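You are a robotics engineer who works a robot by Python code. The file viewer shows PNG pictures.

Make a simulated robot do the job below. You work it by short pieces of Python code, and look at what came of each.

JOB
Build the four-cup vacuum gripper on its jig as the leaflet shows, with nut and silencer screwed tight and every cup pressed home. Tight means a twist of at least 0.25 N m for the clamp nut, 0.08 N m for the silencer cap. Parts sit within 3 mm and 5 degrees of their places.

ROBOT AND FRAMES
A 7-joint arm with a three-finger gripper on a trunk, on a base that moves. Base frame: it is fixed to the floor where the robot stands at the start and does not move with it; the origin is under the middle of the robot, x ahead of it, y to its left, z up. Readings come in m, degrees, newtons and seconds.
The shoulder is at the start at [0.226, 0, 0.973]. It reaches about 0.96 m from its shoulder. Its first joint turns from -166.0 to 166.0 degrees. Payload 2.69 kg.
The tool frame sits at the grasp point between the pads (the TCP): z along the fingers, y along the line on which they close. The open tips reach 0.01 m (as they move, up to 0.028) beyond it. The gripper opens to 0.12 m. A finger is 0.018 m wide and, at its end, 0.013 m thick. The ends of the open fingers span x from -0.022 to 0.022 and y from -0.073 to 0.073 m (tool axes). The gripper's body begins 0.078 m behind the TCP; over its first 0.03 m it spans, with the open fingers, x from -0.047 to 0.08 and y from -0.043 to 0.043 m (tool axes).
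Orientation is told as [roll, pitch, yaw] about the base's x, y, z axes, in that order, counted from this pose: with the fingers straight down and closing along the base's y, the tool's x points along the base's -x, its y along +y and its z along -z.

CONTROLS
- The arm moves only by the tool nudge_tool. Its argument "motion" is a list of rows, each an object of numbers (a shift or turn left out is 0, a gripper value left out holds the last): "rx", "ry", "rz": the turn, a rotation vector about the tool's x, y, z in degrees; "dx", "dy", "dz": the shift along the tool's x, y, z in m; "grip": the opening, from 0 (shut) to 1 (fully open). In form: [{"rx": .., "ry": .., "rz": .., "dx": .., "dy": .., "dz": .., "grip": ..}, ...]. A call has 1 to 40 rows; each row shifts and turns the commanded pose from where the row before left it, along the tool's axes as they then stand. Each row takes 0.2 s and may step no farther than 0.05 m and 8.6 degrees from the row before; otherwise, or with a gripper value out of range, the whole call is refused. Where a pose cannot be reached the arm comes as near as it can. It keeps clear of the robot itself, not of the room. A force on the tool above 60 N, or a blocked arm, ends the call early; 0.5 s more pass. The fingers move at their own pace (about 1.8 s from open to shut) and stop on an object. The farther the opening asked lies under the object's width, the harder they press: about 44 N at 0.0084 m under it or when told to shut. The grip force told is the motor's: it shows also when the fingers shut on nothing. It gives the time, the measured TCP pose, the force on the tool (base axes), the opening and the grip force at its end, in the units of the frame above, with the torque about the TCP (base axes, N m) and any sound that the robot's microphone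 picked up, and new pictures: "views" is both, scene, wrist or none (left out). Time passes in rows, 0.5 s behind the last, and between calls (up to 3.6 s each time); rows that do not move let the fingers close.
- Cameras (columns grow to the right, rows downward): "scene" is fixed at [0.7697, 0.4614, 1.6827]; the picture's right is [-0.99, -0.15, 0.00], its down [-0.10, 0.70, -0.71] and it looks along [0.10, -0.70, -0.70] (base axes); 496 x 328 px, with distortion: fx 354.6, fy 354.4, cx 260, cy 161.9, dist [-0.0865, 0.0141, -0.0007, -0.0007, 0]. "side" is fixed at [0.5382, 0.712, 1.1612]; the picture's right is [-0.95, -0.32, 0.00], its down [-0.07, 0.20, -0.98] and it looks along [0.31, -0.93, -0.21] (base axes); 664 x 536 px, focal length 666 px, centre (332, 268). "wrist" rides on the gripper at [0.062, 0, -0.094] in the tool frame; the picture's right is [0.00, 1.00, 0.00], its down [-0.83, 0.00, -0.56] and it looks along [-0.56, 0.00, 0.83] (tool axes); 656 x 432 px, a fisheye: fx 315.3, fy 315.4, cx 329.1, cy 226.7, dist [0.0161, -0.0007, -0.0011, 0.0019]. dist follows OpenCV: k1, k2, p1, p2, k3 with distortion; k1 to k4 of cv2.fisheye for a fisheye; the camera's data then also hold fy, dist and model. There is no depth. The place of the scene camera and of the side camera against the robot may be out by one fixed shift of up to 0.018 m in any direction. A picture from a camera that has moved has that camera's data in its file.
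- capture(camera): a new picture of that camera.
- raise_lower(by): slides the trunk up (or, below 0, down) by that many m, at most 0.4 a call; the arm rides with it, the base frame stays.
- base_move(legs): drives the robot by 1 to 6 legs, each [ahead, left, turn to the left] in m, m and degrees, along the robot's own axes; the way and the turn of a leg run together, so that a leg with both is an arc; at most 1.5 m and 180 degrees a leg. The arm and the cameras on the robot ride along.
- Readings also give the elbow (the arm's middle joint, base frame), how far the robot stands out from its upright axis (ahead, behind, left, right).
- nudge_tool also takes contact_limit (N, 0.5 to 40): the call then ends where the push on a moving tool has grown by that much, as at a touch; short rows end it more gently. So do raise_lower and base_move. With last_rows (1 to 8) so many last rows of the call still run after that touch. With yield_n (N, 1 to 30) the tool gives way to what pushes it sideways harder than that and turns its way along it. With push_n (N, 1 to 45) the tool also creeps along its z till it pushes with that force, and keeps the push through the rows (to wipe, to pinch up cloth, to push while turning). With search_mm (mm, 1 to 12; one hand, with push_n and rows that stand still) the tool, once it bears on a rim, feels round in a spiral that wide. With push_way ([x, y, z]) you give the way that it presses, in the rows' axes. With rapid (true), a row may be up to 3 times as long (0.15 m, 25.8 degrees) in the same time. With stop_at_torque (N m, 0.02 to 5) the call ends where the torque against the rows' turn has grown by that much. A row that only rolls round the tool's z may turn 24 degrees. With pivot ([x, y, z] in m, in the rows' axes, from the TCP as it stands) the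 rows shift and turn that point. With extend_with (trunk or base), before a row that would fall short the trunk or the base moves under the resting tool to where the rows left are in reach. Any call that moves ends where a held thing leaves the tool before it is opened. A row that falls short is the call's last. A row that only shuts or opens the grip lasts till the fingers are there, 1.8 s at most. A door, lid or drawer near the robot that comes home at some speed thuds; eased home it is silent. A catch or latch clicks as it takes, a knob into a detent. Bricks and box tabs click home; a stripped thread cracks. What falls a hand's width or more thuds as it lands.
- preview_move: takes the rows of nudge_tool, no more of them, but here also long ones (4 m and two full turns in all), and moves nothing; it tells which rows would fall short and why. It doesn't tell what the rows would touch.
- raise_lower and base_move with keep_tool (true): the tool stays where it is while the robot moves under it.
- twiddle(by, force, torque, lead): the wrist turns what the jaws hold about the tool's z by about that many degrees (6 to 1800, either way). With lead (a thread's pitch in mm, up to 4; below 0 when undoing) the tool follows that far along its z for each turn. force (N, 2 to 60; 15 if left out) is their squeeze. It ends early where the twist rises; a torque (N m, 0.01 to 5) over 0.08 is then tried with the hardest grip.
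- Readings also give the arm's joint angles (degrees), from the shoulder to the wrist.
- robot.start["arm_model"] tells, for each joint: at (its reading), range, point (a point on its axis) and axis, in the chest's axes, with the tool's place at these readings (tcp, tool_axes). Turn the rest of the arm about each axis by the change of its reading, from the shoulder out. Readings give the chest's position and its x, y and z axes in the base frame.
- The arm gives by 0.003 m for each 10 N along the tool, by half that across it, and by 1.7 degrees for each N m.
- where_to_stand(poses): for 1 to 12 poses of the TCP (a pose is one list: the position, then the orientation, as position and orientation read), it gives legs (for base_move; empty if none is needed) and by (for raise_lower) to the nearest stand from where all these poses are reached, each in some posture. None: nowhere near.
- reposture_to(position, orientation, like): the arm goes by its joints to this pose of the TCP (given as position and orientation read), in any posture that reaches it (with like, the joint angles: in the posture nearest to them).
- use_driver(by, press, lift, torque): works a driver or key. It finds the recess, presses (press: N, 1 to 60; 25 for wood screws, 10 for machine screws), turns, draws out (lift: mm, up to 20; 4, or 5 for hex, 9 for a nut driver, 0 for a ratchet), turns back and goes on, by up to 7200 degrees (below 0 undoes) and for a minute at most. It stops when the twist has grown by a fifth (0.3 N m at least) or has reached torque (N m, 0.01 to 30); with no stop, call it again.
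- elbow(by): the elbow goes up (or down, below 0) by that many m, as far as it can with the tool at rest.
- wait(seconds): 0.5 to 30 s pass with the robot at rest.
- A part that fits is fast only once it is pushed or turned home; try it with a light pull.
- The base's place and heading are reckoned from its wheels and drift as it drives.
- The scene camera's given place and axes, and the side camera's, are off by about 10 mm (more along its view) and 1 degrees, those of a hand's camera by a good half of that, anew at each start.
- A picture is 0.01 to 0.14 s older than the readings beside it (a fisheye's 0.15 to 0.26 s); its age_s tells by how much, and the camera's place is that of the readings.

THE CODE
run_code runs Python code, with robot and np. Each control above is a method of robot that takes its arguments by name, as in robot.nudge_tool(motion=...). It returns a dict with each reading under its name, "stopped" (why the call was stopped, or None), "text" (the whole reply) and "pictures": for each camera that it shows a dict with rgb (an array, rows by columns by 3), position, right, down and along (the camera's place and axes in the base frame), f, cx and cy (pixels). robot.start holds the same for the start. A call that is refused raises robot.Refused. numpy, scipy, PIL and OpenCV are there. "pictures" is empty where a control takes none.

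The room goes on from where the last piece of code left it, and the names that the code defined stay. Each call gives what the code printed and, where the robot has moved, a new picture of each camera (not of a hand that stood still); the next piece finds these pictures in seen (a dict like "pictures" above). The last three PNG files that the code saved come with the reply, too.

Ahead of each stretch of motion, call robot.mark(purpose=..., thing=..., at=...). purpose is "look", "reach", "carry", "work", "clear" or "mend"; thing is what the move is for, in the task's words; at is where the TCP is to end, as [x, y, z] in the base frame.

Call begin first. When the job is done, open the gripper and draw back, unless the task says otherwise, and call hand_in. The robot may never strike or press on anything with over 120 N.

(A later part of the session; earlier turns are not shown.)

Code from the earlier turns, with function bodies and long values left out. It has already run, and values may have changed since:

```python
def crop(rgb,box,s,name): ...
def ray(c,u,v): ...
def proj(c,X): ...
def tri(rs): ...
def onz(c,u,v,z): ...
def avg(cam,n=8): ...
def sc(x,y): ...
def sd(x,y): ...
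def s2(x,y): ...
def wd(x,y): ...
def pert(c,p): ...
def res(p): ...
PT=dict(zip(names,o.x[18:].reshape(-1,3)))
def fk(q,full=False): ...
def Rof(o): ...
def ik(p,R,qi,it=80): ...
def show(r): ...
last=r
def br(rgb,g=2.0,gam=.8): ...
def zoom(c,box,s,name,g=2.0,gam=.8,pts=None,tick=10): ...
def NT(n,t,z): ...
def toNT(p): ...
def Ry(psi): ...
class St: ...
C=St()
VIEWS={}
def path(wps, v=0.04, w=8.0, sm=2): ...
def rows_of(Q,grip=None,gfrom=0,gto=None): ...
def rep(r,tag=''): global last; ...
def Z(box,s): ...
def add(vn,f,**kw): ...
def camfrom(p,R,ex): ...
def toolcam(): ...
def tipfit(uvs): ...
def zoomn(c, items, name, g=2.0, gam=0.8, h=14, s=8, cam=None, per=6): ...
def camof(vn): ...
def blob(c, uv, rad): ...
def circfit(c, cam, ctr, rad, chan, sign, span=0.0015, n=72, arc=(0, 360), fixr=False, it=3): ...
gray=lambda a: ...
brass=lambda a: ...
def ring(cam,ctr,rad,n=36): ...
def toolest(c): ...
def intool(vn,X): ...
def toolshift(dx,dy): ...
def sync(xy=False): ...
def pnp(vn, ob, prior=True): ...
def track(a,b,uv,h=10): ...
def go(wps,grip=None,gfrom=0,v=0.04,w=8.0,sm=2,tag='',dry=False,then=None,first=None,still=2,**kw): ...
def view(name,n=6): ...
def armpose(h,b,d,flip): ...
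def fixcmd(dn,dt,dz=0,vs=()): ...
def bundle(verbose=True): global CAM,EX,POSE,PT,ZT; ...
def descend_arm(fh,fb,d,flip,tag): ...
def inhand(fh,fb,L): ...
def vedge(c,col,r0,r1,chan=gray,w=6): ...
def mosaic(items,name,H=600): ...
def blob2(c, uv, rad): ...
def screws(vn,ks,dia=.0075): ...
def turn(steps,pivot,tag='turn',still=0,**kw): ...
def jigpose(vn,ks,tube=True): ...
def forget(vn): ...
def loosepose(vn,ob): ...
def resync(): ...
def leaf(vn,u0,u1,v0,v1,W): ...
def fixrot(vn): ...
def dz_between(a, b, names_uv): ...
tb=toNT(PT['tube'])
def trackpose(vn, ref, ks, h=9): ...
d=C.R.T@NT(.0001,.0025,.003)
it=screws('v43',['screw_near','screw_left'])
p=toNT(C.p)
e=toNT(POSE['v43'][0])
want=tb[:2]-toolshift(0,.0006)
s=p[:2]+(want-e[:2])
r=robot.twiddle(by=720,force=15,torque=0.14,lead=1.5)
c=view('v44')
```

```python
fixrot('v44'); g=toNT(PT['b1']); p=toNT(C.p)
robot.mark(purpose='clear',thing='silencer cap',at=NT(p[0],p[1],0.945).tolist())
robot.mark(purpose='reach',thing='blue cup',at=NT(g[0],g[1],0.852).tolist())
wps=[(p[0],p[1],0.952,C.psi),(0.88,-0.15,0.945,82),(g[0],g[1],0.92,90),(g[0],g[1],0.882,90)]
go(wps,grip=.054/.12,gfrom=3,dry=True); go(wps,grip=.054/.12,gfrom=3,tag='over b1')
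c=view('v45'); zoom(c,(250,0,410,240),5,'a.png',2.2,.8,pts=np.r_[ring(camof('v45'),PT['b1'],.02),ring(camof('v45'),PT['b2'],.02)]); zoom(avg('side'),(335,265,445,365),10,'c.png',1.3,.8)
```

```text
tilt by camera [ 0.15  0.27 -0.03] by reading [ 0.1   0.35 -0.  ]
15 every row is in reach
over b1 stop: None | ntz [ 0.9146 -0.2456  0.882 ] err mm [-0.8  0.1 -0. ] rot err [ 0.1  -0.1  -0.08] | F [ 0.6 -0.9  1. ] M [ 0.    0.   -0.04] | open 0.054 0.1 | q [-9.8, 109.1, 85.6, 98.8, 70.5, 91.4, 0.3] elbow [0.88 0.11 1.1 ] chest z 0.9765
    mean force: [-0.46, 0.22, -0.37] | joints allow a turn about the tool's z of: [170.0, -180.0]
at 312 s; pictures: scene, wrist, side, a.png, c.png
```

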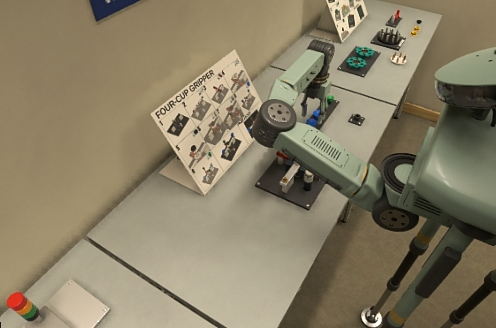

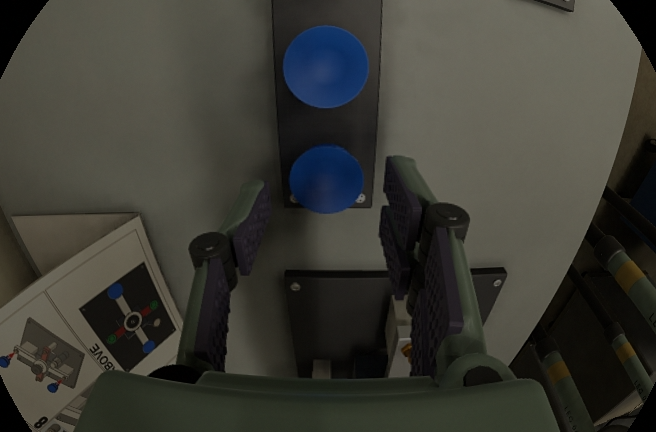

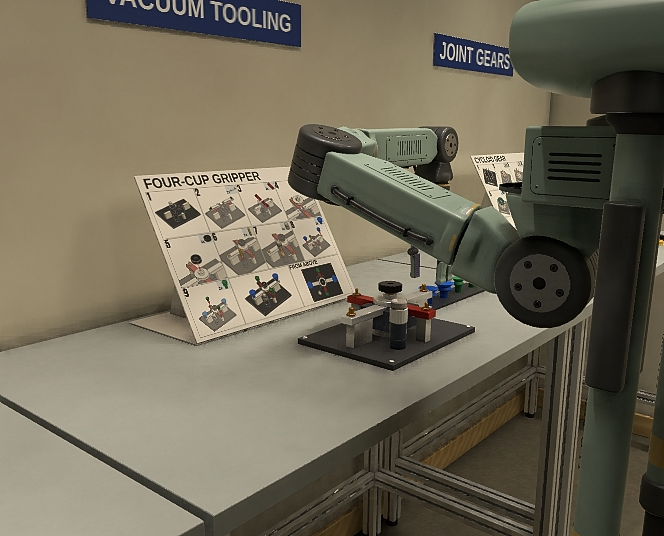

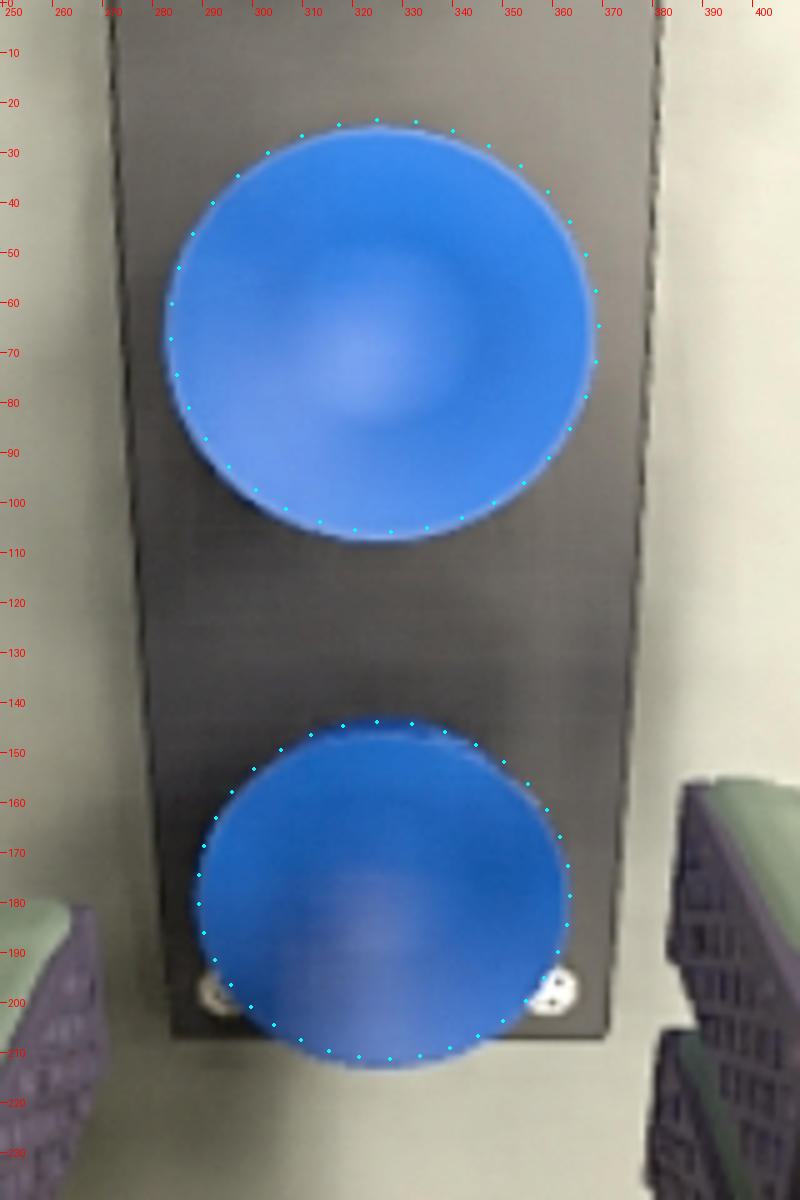

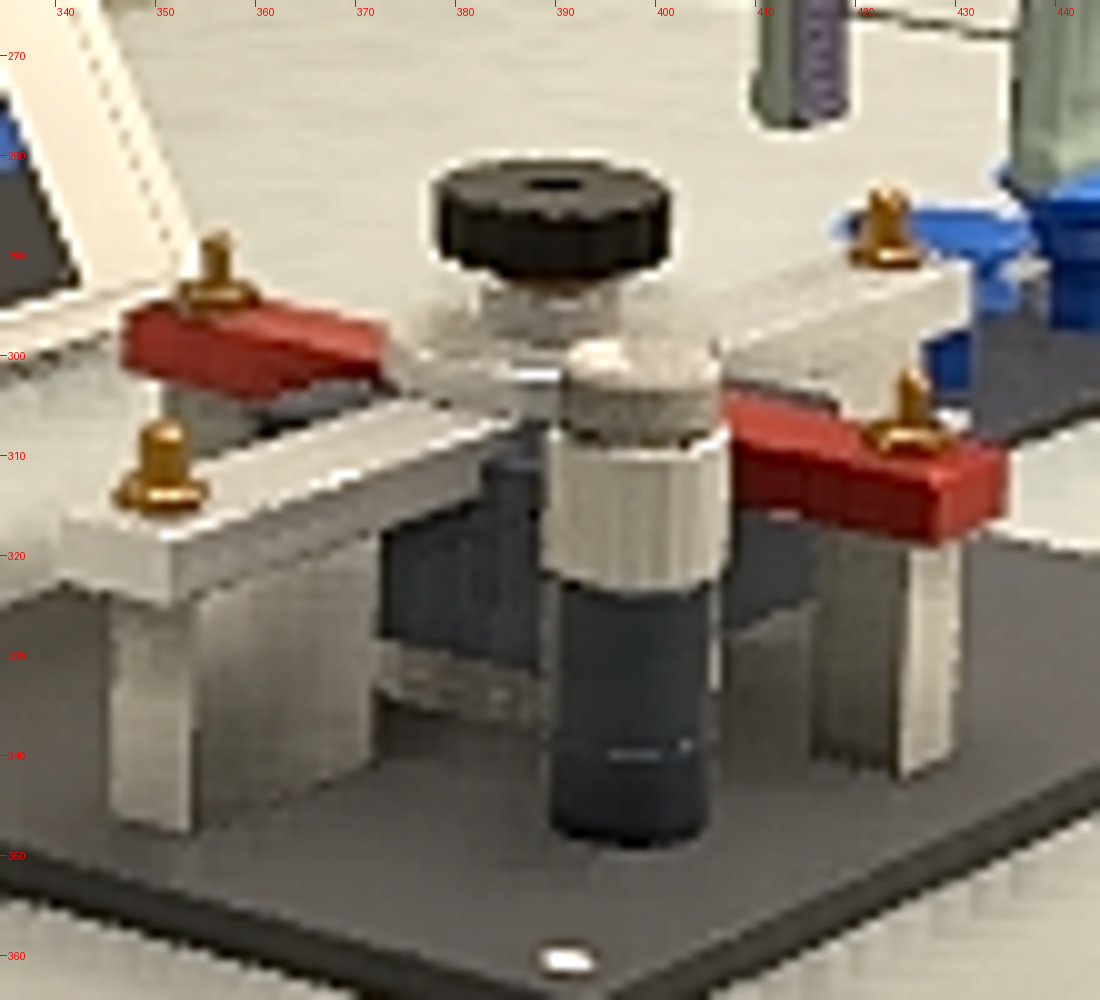

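```python
blue=lambda a:a[...,2]-a[...,0]; green=lambda a:a[...,1]-(a[...,0]+a[...,2])/2
def cupfit(vn,z,r,chan,arc=(80,280),x0=0.,fixr=False):
    t,rr,e=circfit(VIEWS[vn],toolcam(),[x0,0.0003,z],r,chan,-1,span=.002,arc=arc,fixr=fixr); print(vn,'cup in tool',t.round(4),'r',round(rr,4),'res',round(e,5)); return t,rr
def grab_cup(vn,k,r,chan,z=0.849):
    zt=toolest(VIEWS[vn])[0][2]-.8343; t,rr=cupfit(vn,zt,r,chan)
    assert np.abs(t[:2]).max()<.005
    p=toNT(C.p); s=p[:2]+toolshift(t[0],t[1]-.0005)
    go([(s[0],s[1],z,C.psi)],v=.013,then=(2*r-.008)/.12,tag='grasp '+k)
grab_cup('v45','b1',.02,blue)
c=view('v46'); zt=toolest(c)[0][2]-.8343; t,rr=cupfit('v46',zt,.02,blue,arc=(125,235),fixr=True); zoom(c,(260,140,400,270),8,'a.png',2.2,.8,pts=ring(toolcam(),t,rr))
```

```text
v45 cup in tool [-0.0006  0.0002  0.0471] r 0.0201 res 4e-05
grasp b1 stop: None | ntz [ 0.9161 -0.2454  0.8483] err mm [ 0.4 -0.2 -0.7] rot err [ 0.2  -0.1  -0.18] | F [0.4 0.4 0.7] M [-0.013  0.059 -0.01 ] | open 0.0377 21.8 | q [-9.9, 107.0, 88.2, 100.5, 73.1, 88.8, -0.4] elbow [0.89 0.11 1.08] chest z 0.9765
    mean force: [-0.12, -0.05, 0.02] | joints allow a turn about the tool's z of: [170.0, -180.0]
v46 cup in tool [-0.0003  0.0013  0.0143] r 0.02 res 3e-05
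at 314 s; pictures: scene, wrist, side, a.png
```

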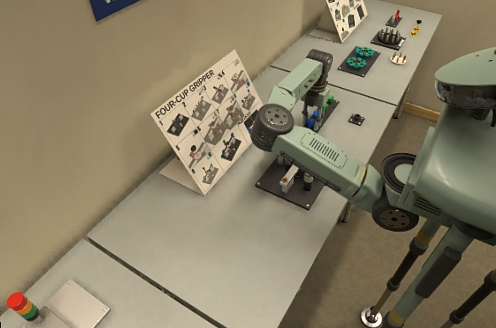

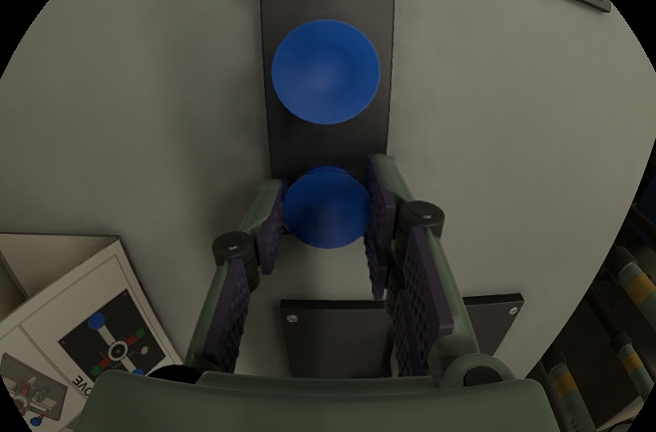

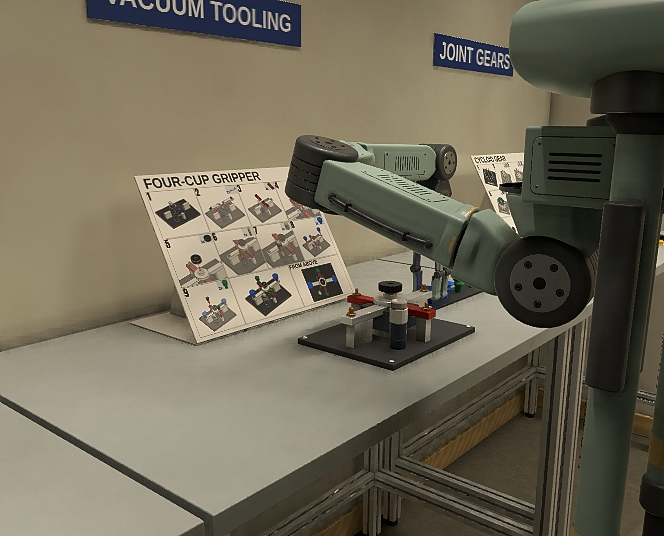

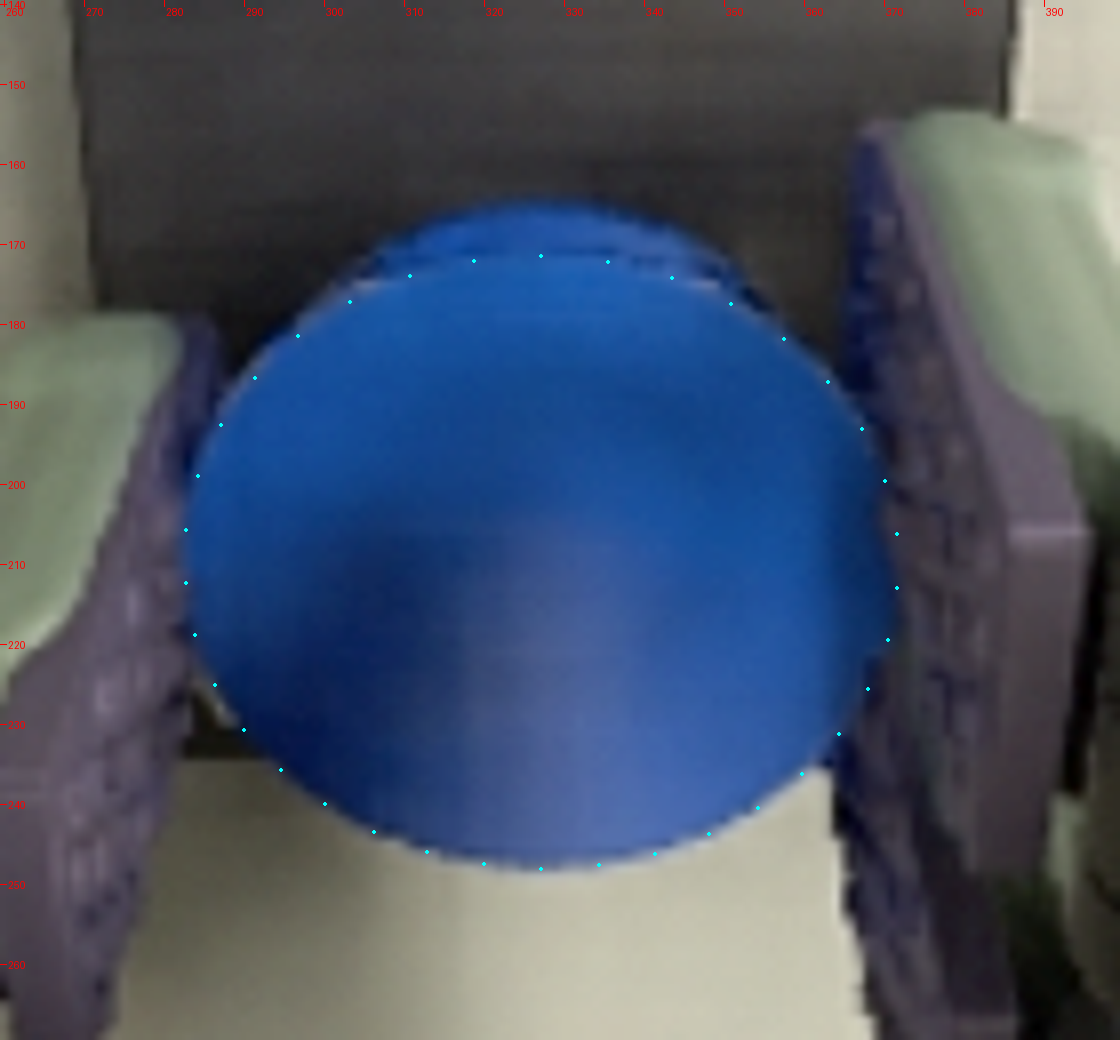

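```python
t2,r2=circfit(VIEWS['v46'],toolcam(),[.06,0.001,zt],.02,blue,-1,span=.002)[:2]; print('neighbour',t2,r2,'-> top z',(zt+.1061)*.0201/r2-.1061)
ch=t.copy(); bb=toNT(PT['barbR']); p=toNT(C.p); s=bb[:2]-toolshift(ch[0],ch[1])
robot.mark(purpose='carry',thing='blue cup',at=NT(s[0],s[1],0.908).tolist())
wps=[(p[0],p[1],0.935,90),(s[0],s[1],0.94,90),(s[0],s[1],0.9225,90)]
go(wps,v=.025,grip=.029/.12,tag='cup over barbR')
c=view('v47'); t,rr=cupfit('v47',ch[2],.02,blue,arc=(125,235),fixr=True); zoom(c,(260,120,400,270),7,'a.png',2.2,.8,pts=ring(toolcam(),ch,.02)); zoom(avg('side'),(385,240,465,315),12,'c.png',1.3,.8)
it=screws('v47',['screw_far','screw_right']); zoomn(c,it,'b.png',h=10,s=10)
```

```text
neighbour [0.06030037 0.00062237 0.01433387] 0.020190086965045335 -> top z 0.013796503932915052
cup over barbR stop: None | ntz [ 0.8562 -0.1284  0.9217] err mm [ 0.1  1.2 -0.8] rot err [ 0.2  -0.1  -0.18] | F [ 0.5 -0.5  0. ] M [-0.007  0.019  0.01 ] | open 0.0377 42.9 | q [-30.5, 111.5, 72.5, 119.1, 62.8, 93.9, -2.6] elbow [0.84 0.23 1.11] chest z 0.9765
    mean force: [0.01, -0.16, -0.56] | joints allow a turn about the tool's z of: [180.0, -170.0]
v47 cup in tool [-0.0003  0.0014  0.0143] r 0.02 res 9e-05
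screw_far [214.1 129. ] [0.7 0.1]; screw_right [447.6 129.4] [0.4 0. ];
at 317 s; pictures: scene, wrist, side, a.png, c.png, b.png
```

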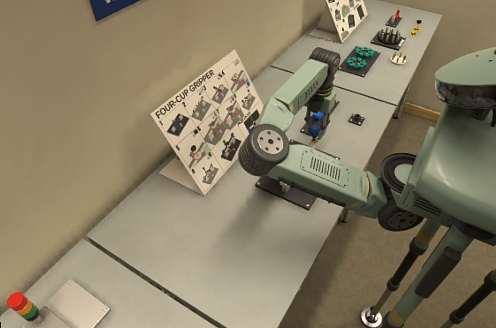

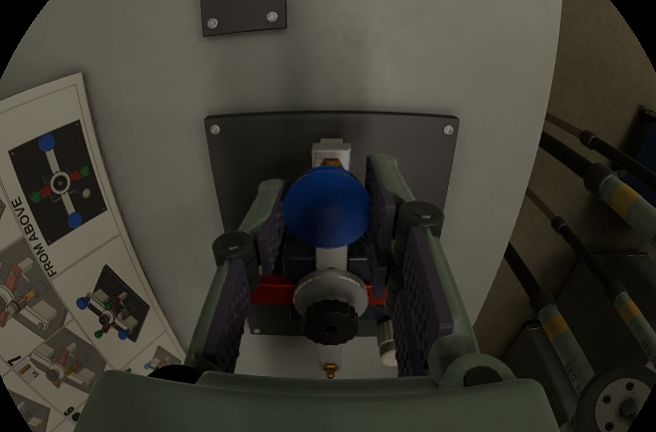

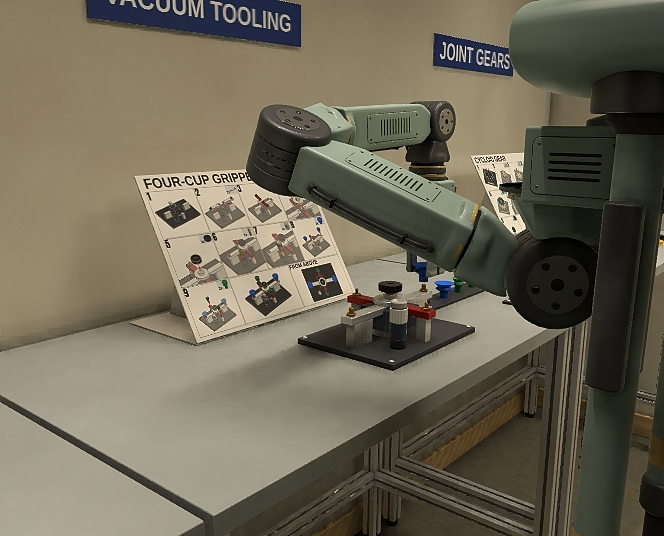

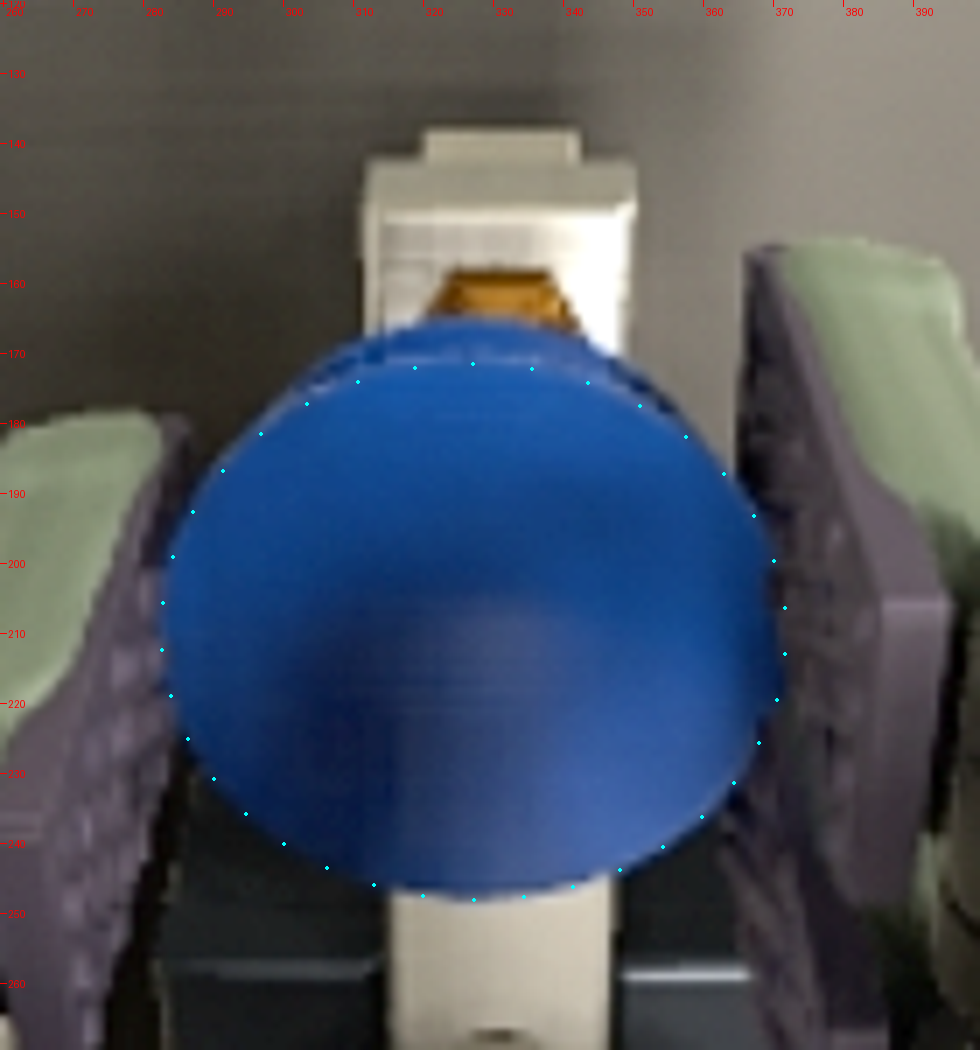

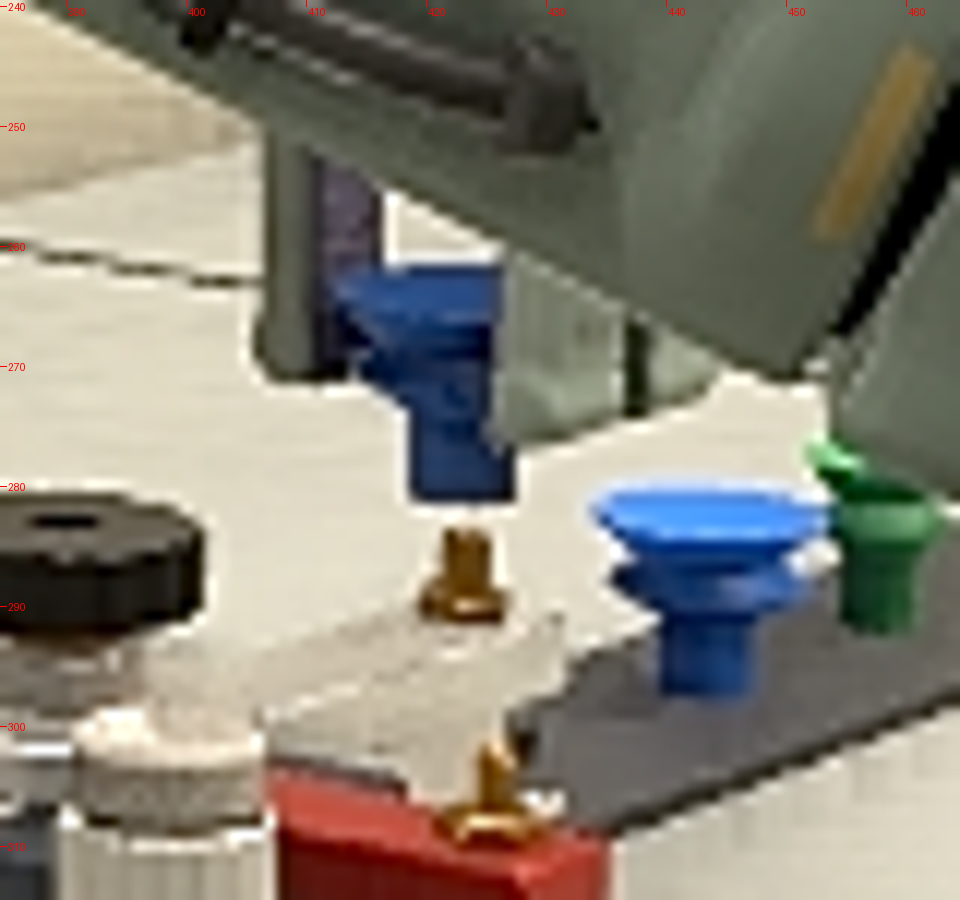

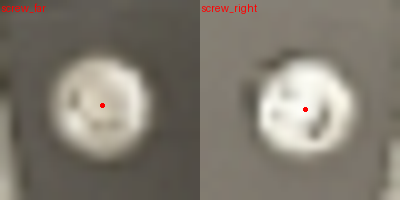

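```python
it=screws('v47',['screw_far','screw_right','rack1','rack2']); pnp('v47',it); bt=intool('v47',PT['barbR']); print('barb',bt,'cup',ch)
d=(bt-ch)[:2]-np.array([.0002,0]); assert np.abs(d).max()<.003
p=toNT(C.p); s=p[:2]+toolshift(*d)
robot.mark(purpose='work',thing='blue cup',at=NT(s[0],s[1],0.908).tolist())
r=go([(s[0],s[1],p[2]-.0012,90),(s[0],s[1],0.9015,90)],v=.002,sm=1,contact_limit=22,tag='push b1')
if r['stopped']: sync()
c=view('v48'); t,rr=cupfit('v48',ch[2],.02,blue,arc=(150,210),fixr=True); zoom(c,(260,120,400,270),7,'a.png',2.2,.8,pts=ring(toolcam(),ch,.02)); zoom(avg('side'),(385,240,465,315),12,'c.png',1.3,.8)
it=screws('v48',['screw_far','screw_right','rack1','rack2']); pnp('v48',it); print('barb',intool('v48',PT['barbR']))
```

```text
screw_far [214.1 129. ] [0.7 0.1]; screw_right [447.6 129.4] [0.4 0. ]; rack1 [271.5  15.9] [0.4 0.2]; rack2 [211.2  22.7] [1.1 0.1]; 
v47 pose-est mm [ 0.4 -0.1  0.3] deg [-0.01 -0.01 -0.03] pose-cmd [1.2 0.9 0.1] res px [ 0.  -0.1 -0.   0.   0.3  0.  -0.4  0. ]
barb [0.00069858 0.00256804 0.04943091] cup [-0.00031726  0.00129883  0.01433387]
push b1 stop: None | ntz [ 0.8548 -0.1291  0.9088] err mm [-0.   1.3  7.3] rot err [-0.   -0.4  -0.18] | F [-1.   4.9 16.9] M [ 0.076 -0.002 -0.02 ] | open 0.0377 42.3 | q [-30.5, 110.7, 74.1, 120.4, 64.4, 92.6, -3.2] elbow [0.84 0.23 1.11] chest z 0.9765
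    mean force: [1.53, 4.81, 17.26] | joints allow a turn about the tool's z of: [180.0, -170.0] | heard: snap
v48 cup in tool [-0.0003  0.0013  0.0143] r 0.02 res 3e-05
screw_far [205.2 136.8] [ 1.9 -2.2]; screw_right [453.  137.4] [ 0.2 -2.2]; rack1 [264.9  16. ] [ 1.5 -1.2]; rack2 [201.   23.9] [ 2.7 -1.3]; 
v48 pose-est mm [0.7 0.9 2.3] deg [-0.01 -0.02 -0.05] pose-cmd [1.2 1.8 7.2] res px [ 0.   0.  -0.1 -0.   0.4  0.  -0.4 -0. ]
barb [0.000697   0.00138087 0.03556477]
at 320 s; pictures: scene, wrist, side, a.png, c.png
```

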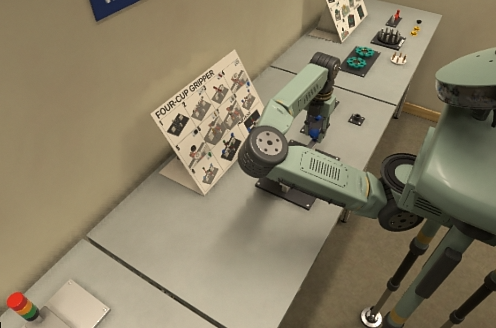

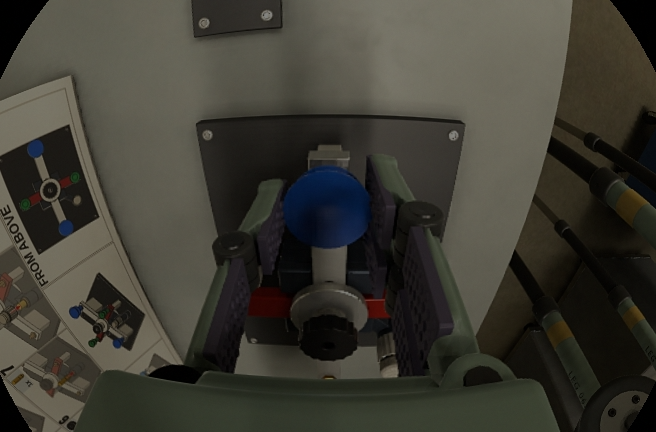

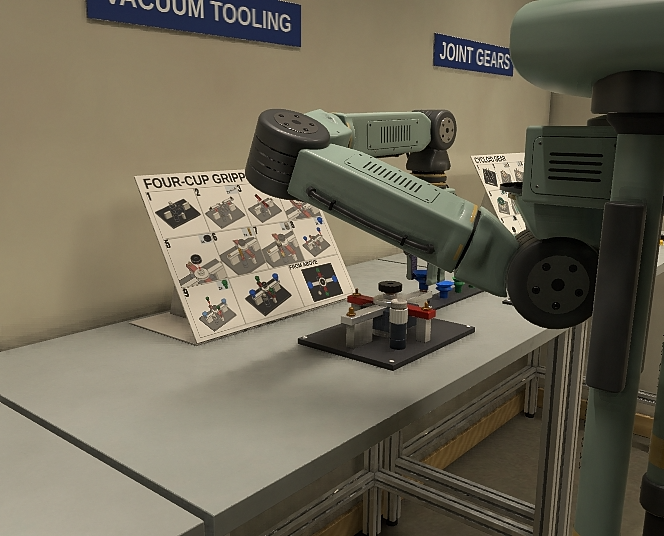

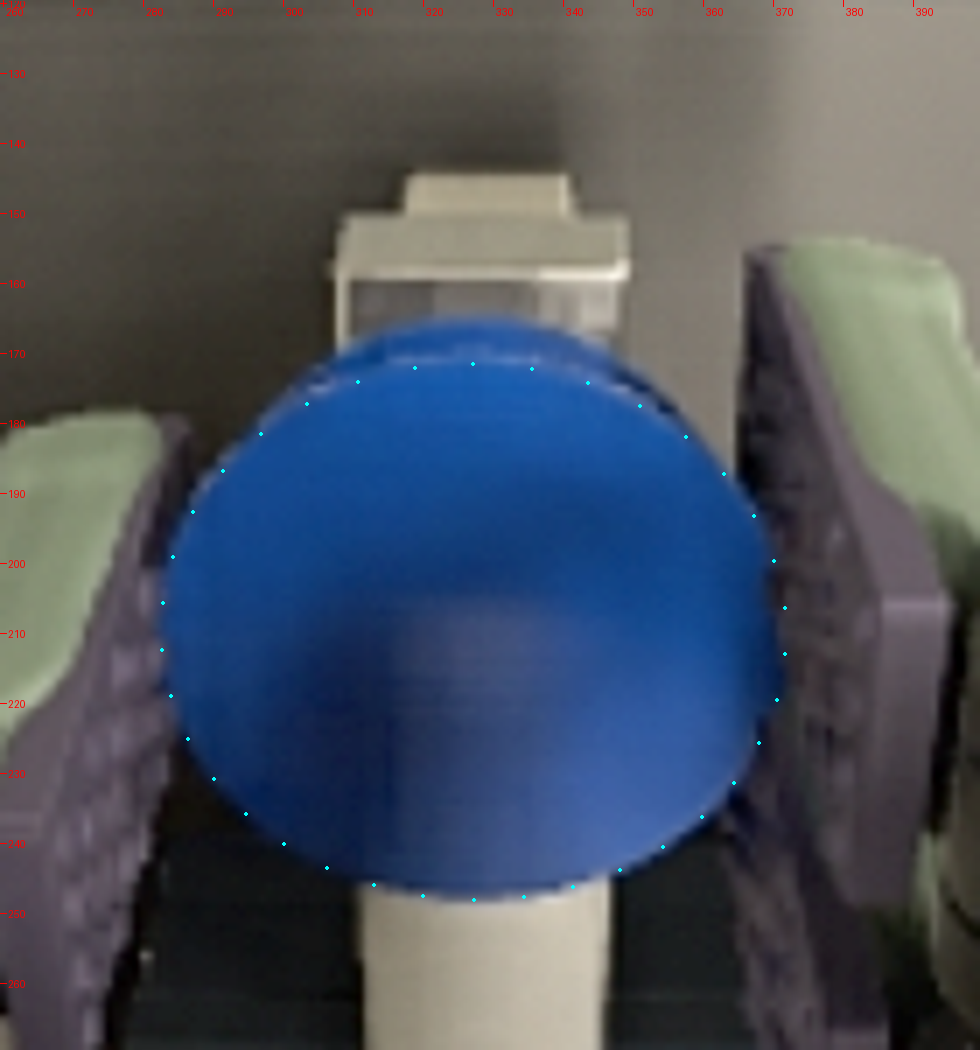

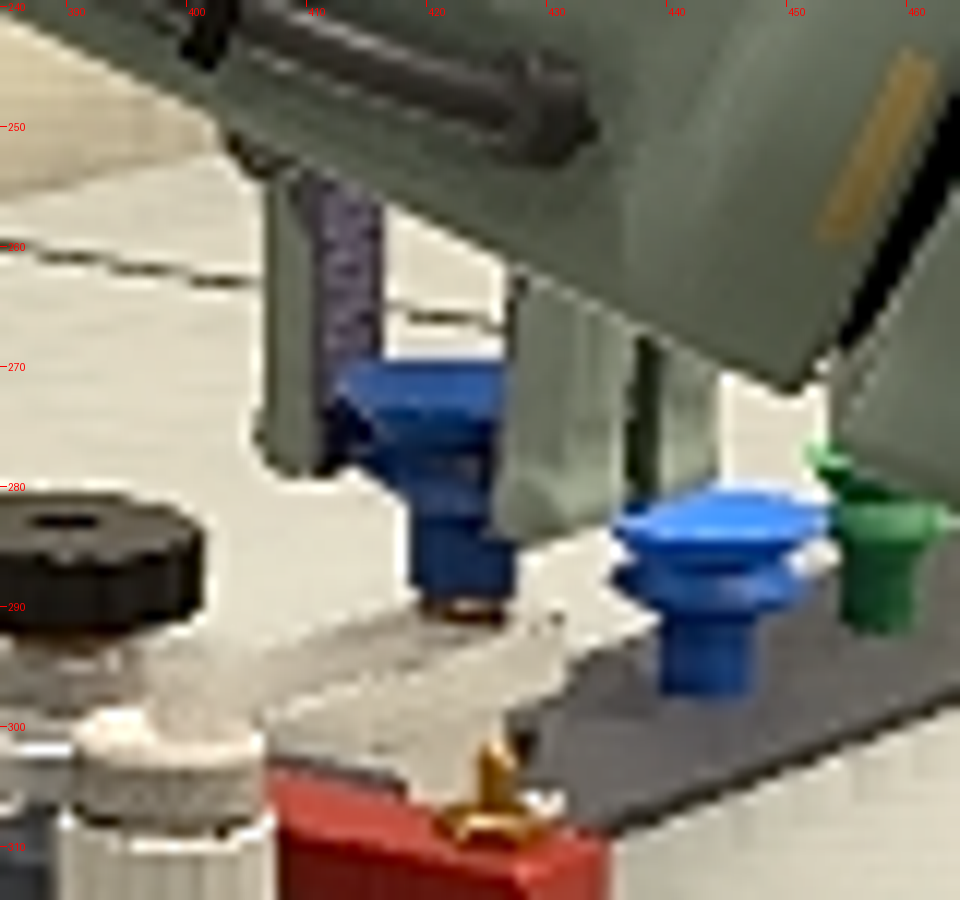

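```python
def fz(): return last['mean force'][2] if 'mean force' in last else last['ft_force'][2]
def unload_pull(pull=3.0,side=(0,0)):
    p=toNT(C.p); dz=(fz()+pull)*.0003
    go([(p[0]+side[0],p[1]+side[1],p[2]+dz,C.psi)],v=.003,sm=1,still=3,tag='pull')
print(last.keys())
unload_pull(3.0,(.0001,.0004))
```

```text
dict_keys(['stopped', 'text', 'clock', 'position', 'orientation', 'ft_force', 'mean force', 'ft_torque', 'opening', 'grip_force', 'joint angles', 'elbow', "joints allow a turn about the tool's z of", 'trunk travel left (down, up)', 'robot x, y, heading', 'stands out', 'chest position', 'chest axes', 'heard', 'pictures'])
pull stop: None | ntz [ 0.8549 -0.1291  0.9089] err mm [-0.   0.9  1.3] rot err [ 0.1  -0.3  -0.08] | F [-2.7  3.2  2.8] M [ 0.004 -0.063  0.03 ] | open 0.0377 42.5 | q [-30.5, 110.8, 74.0, 120.4, 64.3, 92.6, -3.3] elbow [0.84 0.23 1.11] chest z 0.9763
    mean force: [-0.44, 3.55, 2.33] | joints allow a turn about the tool's z of: [180.0, -170.0]
at 322 s; pictures: scene, wrist, side
```

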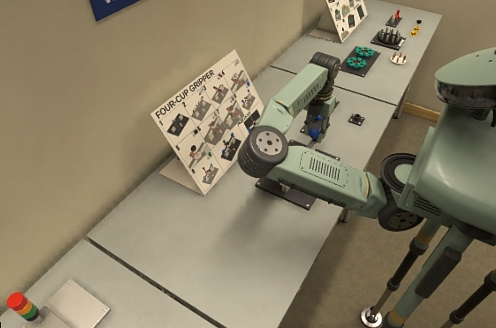

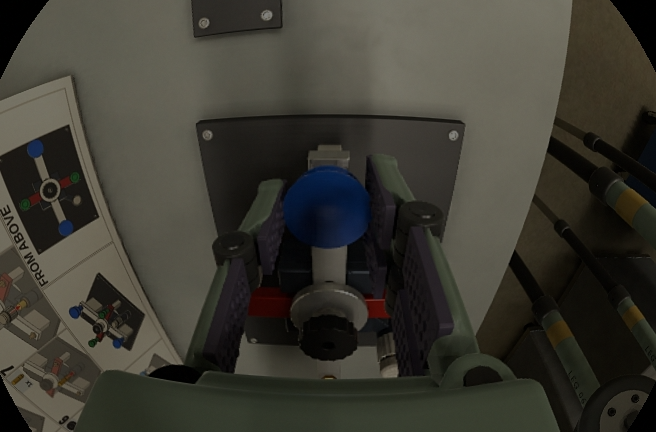

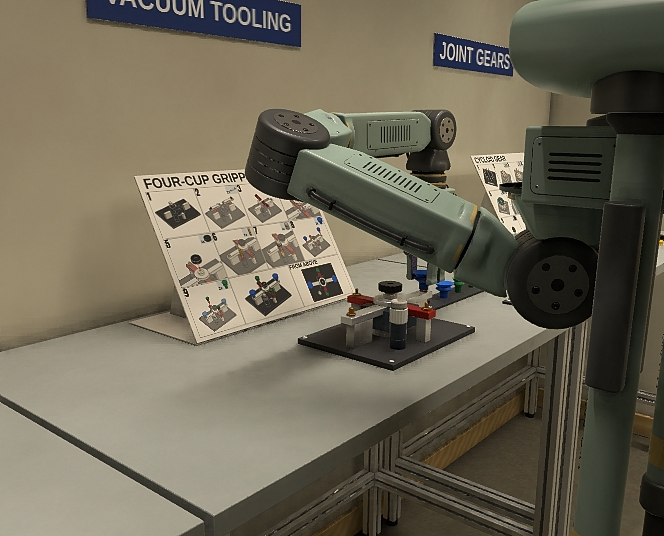

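```python
def unload_pull(pull=3.5,k=.00041):
    p=toNT(C.p); F=toNT(np.array(last['mean force'])); dz=(F[2]+pull)*k
    go([(p[0]+F[0]*.00015,p[1]+F[1]*.00015,p[2]+dz,C.psi)],v=.003,sm=1,still=3,tag='pull')
unload_pull()
c=view('v49'); it=screws('v49',['screw_far','screw_right','rack1','rack2']); pnp('v49',it); print('barb',intool('v49',PT['barbR']))
```

```text
pull stop: None | ntz [ 0.8549 -0.129   0.909 ] err mm [ 0.2  0.5 -1. ] rot err [ 0.1  -0.2  -0.08] | F [ 0.4 -0.5 -2.9] M [-0.048 -0.095  0.02 ] | open 0.0377 42.4 | q [-30.6, 110.8, 73.9, 120.5, 64.2, 92.6, -3.2] elbow [0.85 0.23 1.11] chest z 0.9757
    mean force: [-0.74, 0.15, -2.72] | joints allow a turn about the tool's z of: [180.0, -170.0]
screw_far [206.2 135. ] [ 0.8 -0.4]; screw_right [451.4 135.6] [ 1.6 -0.6]; rack1 [265.7  15.6] [ 0.7 -0.9]; rack2 [202.4  23.3] [ 1.2 -0.8]; 
v49 pose-est mm [ 0.9  0.5 -0.5] deg [-0.01 -0.02 -0.08] pose-cmd [ 1.5  0.9 -1.1] res px [ 0.1 -0.  -0.1  0.   0.4  0.  -0.4 -0. ]
barb [0.0006993  0.00146539 0.03574992]
at 323 s; pictures: scene, wrist, side
```

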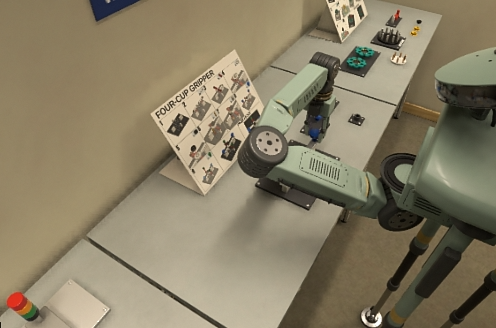

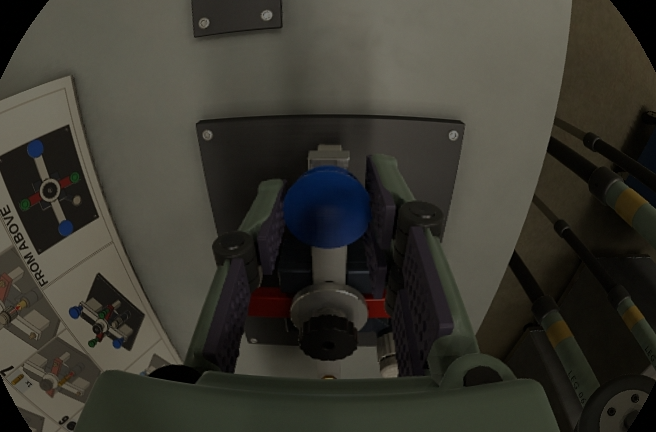

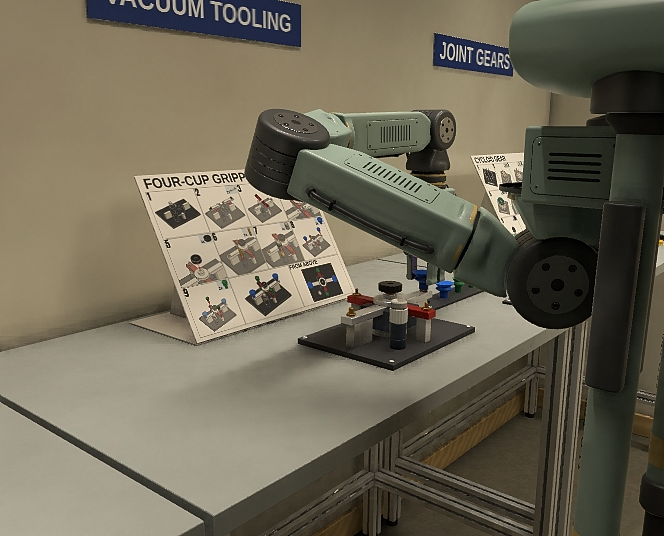

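```python
def to_cup(k,name,prev,op_rel,op,via=(),zt=.94):
    g=toNT(PT[k]); p=toNT(C.p)
    robot.mark(purpose='clear',thing=prev,at=NT(p[0],p[1],zt).tolist())
    r=robot.nudge_tool(motion=[dict(grip=op_rel/.12)]); C.g=op_rel/.12; rep(r,'release')
    robot.mark(purpose='reach',thing=name,at=NT(g[0],g[1],0.849).tolist())
    wps=[(p[0],p[1],zt+.008,C.psi)]+list(via)+[(g[0],g[1],0.915,90),(g[0],g[1],0.882,90)]
    go(wps,grip=op/.12,gfrom=3,v=.035,tag='over '+k)
to_cup('b2','second blue cup','blue cup',.051,.054,via=[(0.885,-0.21,0.94,90)])
c=view('v50'); t,rr=cupfit('v50',toolest(c)[0][2]-.8343,.02,blue); zoom(c,(250,0,410,240),4,'a.png',2.2,.8,pts=ring(toolcam(),t,rr)); zoom(avg('side'),(385,240,465,315),10,'c.png',1.3,.8)
```

```text
release stop: None | ntz [ 0.8566 -0.1302  0.9103] err mm [ 2.  -0.6  0.3] rot err [-0.2   0.2  -0.08] | F [-0.5 -0.3 -0.4] M [ 0.035 -0.007  0.   ] | open 0.0513 0.0 | q [-30.7, 110.6, 73.7, 120.2, 63.9, 92.6, -3.0] elbow [0.85 0.23 1.11] chest z 0.9757
    mean force: [-0.33, 0.28, -1.0] | joints allow a turn about the tool's z of: [180.0, -170.0]
over b2 stop: None | ntz [ 0.9153 -0.3063  0.8798] err mm [ 0.1 -0.7 -2.2] rot err [ 0.1   0.1  -0.18] | F [ 0.   0.4 -0.1] M [ 0.019  0.007 -0.05 ] | open 0.054 0.0 | q [0.3, 109.4, 89.0, 88.9, 70.6, 91.4, 0.5] elbow [0.88 0.05 1.1 ] chest z 0.9757
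    mean force: [0.01, 0.26, 0.03] | joints allow a turn about the tool's z of: [170.0, -180.0]
v50 cup in tool [-0.0006 -0.0002  0.0467] r 0.0201 res 5e-05
at 326 s; pictures: scene, wrist, side, a.png, c.png
```

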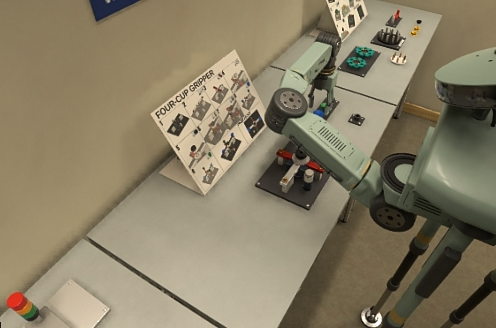

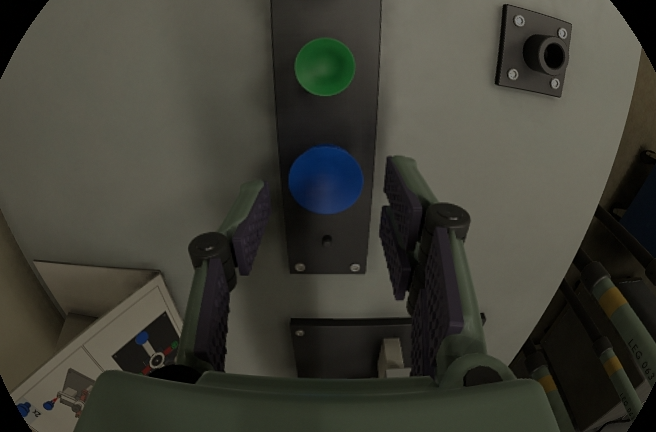

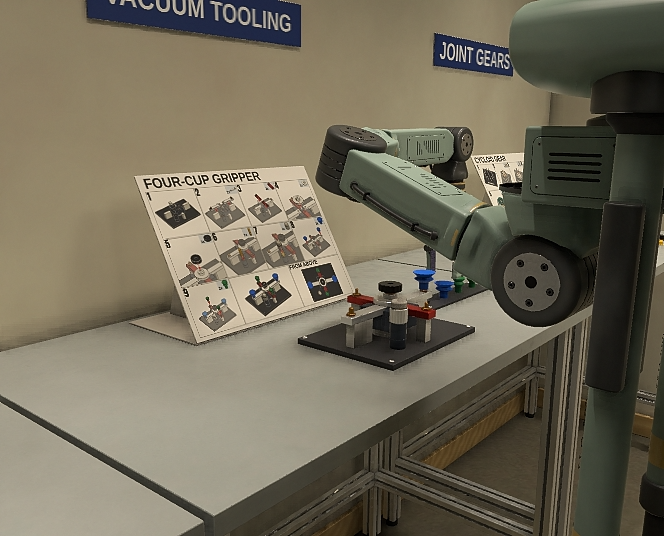

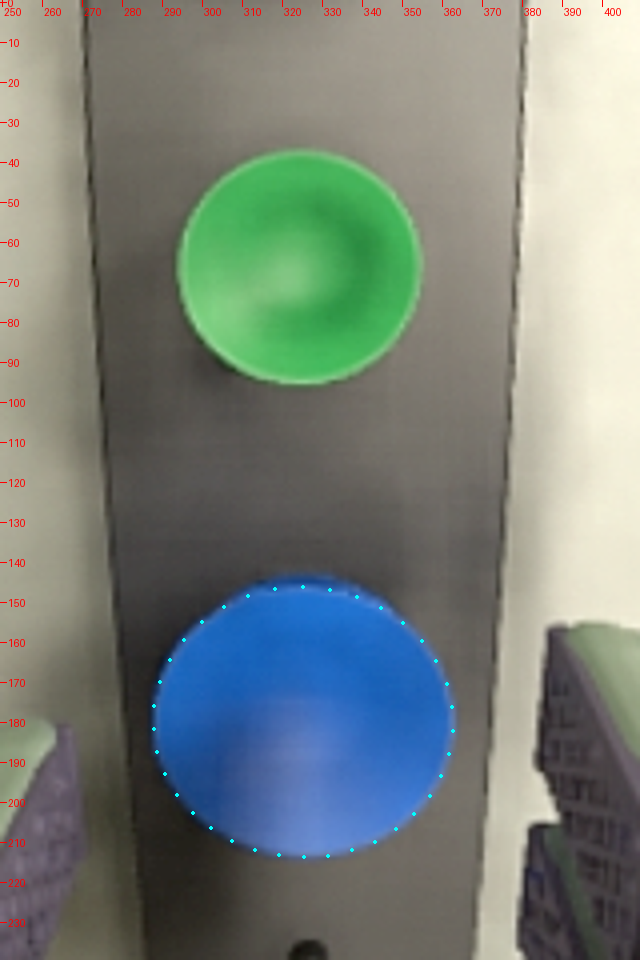

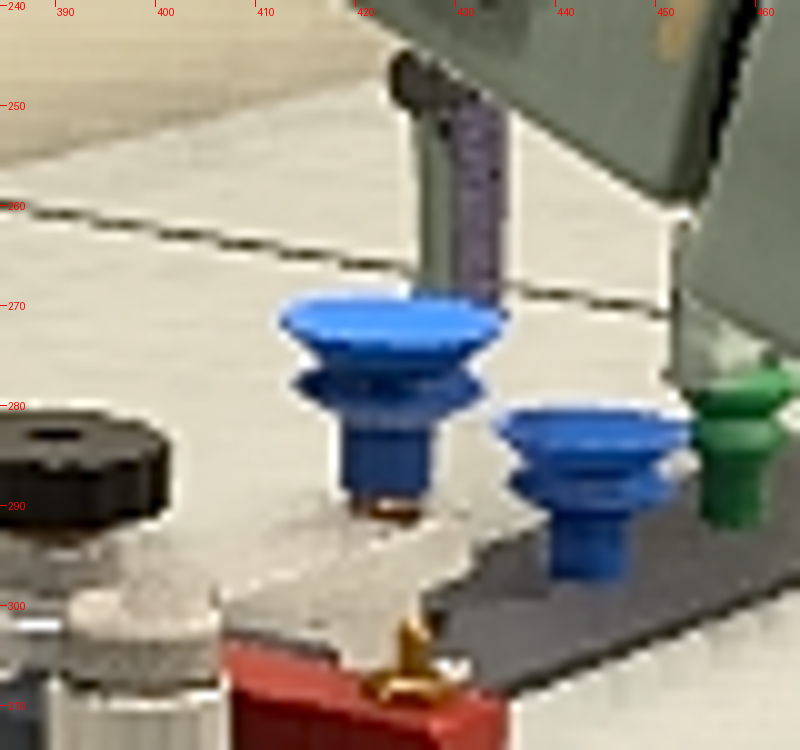

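```python
def grab_cup(vn,k,r,chan,z=0.849):
    zt=toolest(VIEWS[vn])[0][2]-.8343; t,rr=cupfit(vn,zt,r,chan)
    assert np.abs(t[:2]).max()<.005
    p=toNT(C.p); s=p[:2]+toolshift(t[0]+.0003,t[1]-.0009)
    go([(s[0],s[1],z,C.psi)],v=.013,then=(2*r-.011)/.12,tag='grasp '+k)
grab_cup('v50','b2',.02,blue,z=.8495)
c=view('v51'); zt=toolest(c)[0][2]-.8343
rg=circfit(VIEWS['v50'],toolcam(),[.06,0.0,.0467],.014,green,-1,span=.002)[1]
t2,r2=circfit(c,toolcam(),[.06,0.001,zt],.014,green,-1,span=.002)[:2]; print('green r',rg,r2,zt,'-> top z',(zt+.1061)*rg/r2-.1061)
ch,rr=cupfit('v51',zt,.02,blue,arc=(125,235),fixr=True); zoom(c,(260,140,400,270),7,'a.png',2.2,.8,pts=ring(toolcam(),ch,rr))
```

```text
v50 cup in tool [-0.0006 -0.0002  0.0467] r 0.0201 res 5e-05
grasp b2 stop: None | ntz [ 0.9169 -0.3052  0.8492] err mm [ 0.7  0.1 -0.3] rot err [0.3  0.1  0.02] | F [0.5 0.2 0. ] M [-0.026  0.011  0.03 ] | open 0.0382 43.1 | q [0.0, 107.2, 91.1, 90.6, 72.8, 88.9, -0.1] elbow [0.89 0.06 1.08] chest z 0.9757
    mean force: [-0.23, 0.05, 0.02] | joints allow a turn about the tool's z of: [170.0, -180.0]
green r 0.014057309694045705 0.014106110067919656 0.014928904468595183 -> top z 0.014510202518930537
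v51 cup in tool [-0.0003  0.0012  0.0149] r 0.02 res 4e-05
at 329 s; pictures: scene, wrist, side, a.png
```

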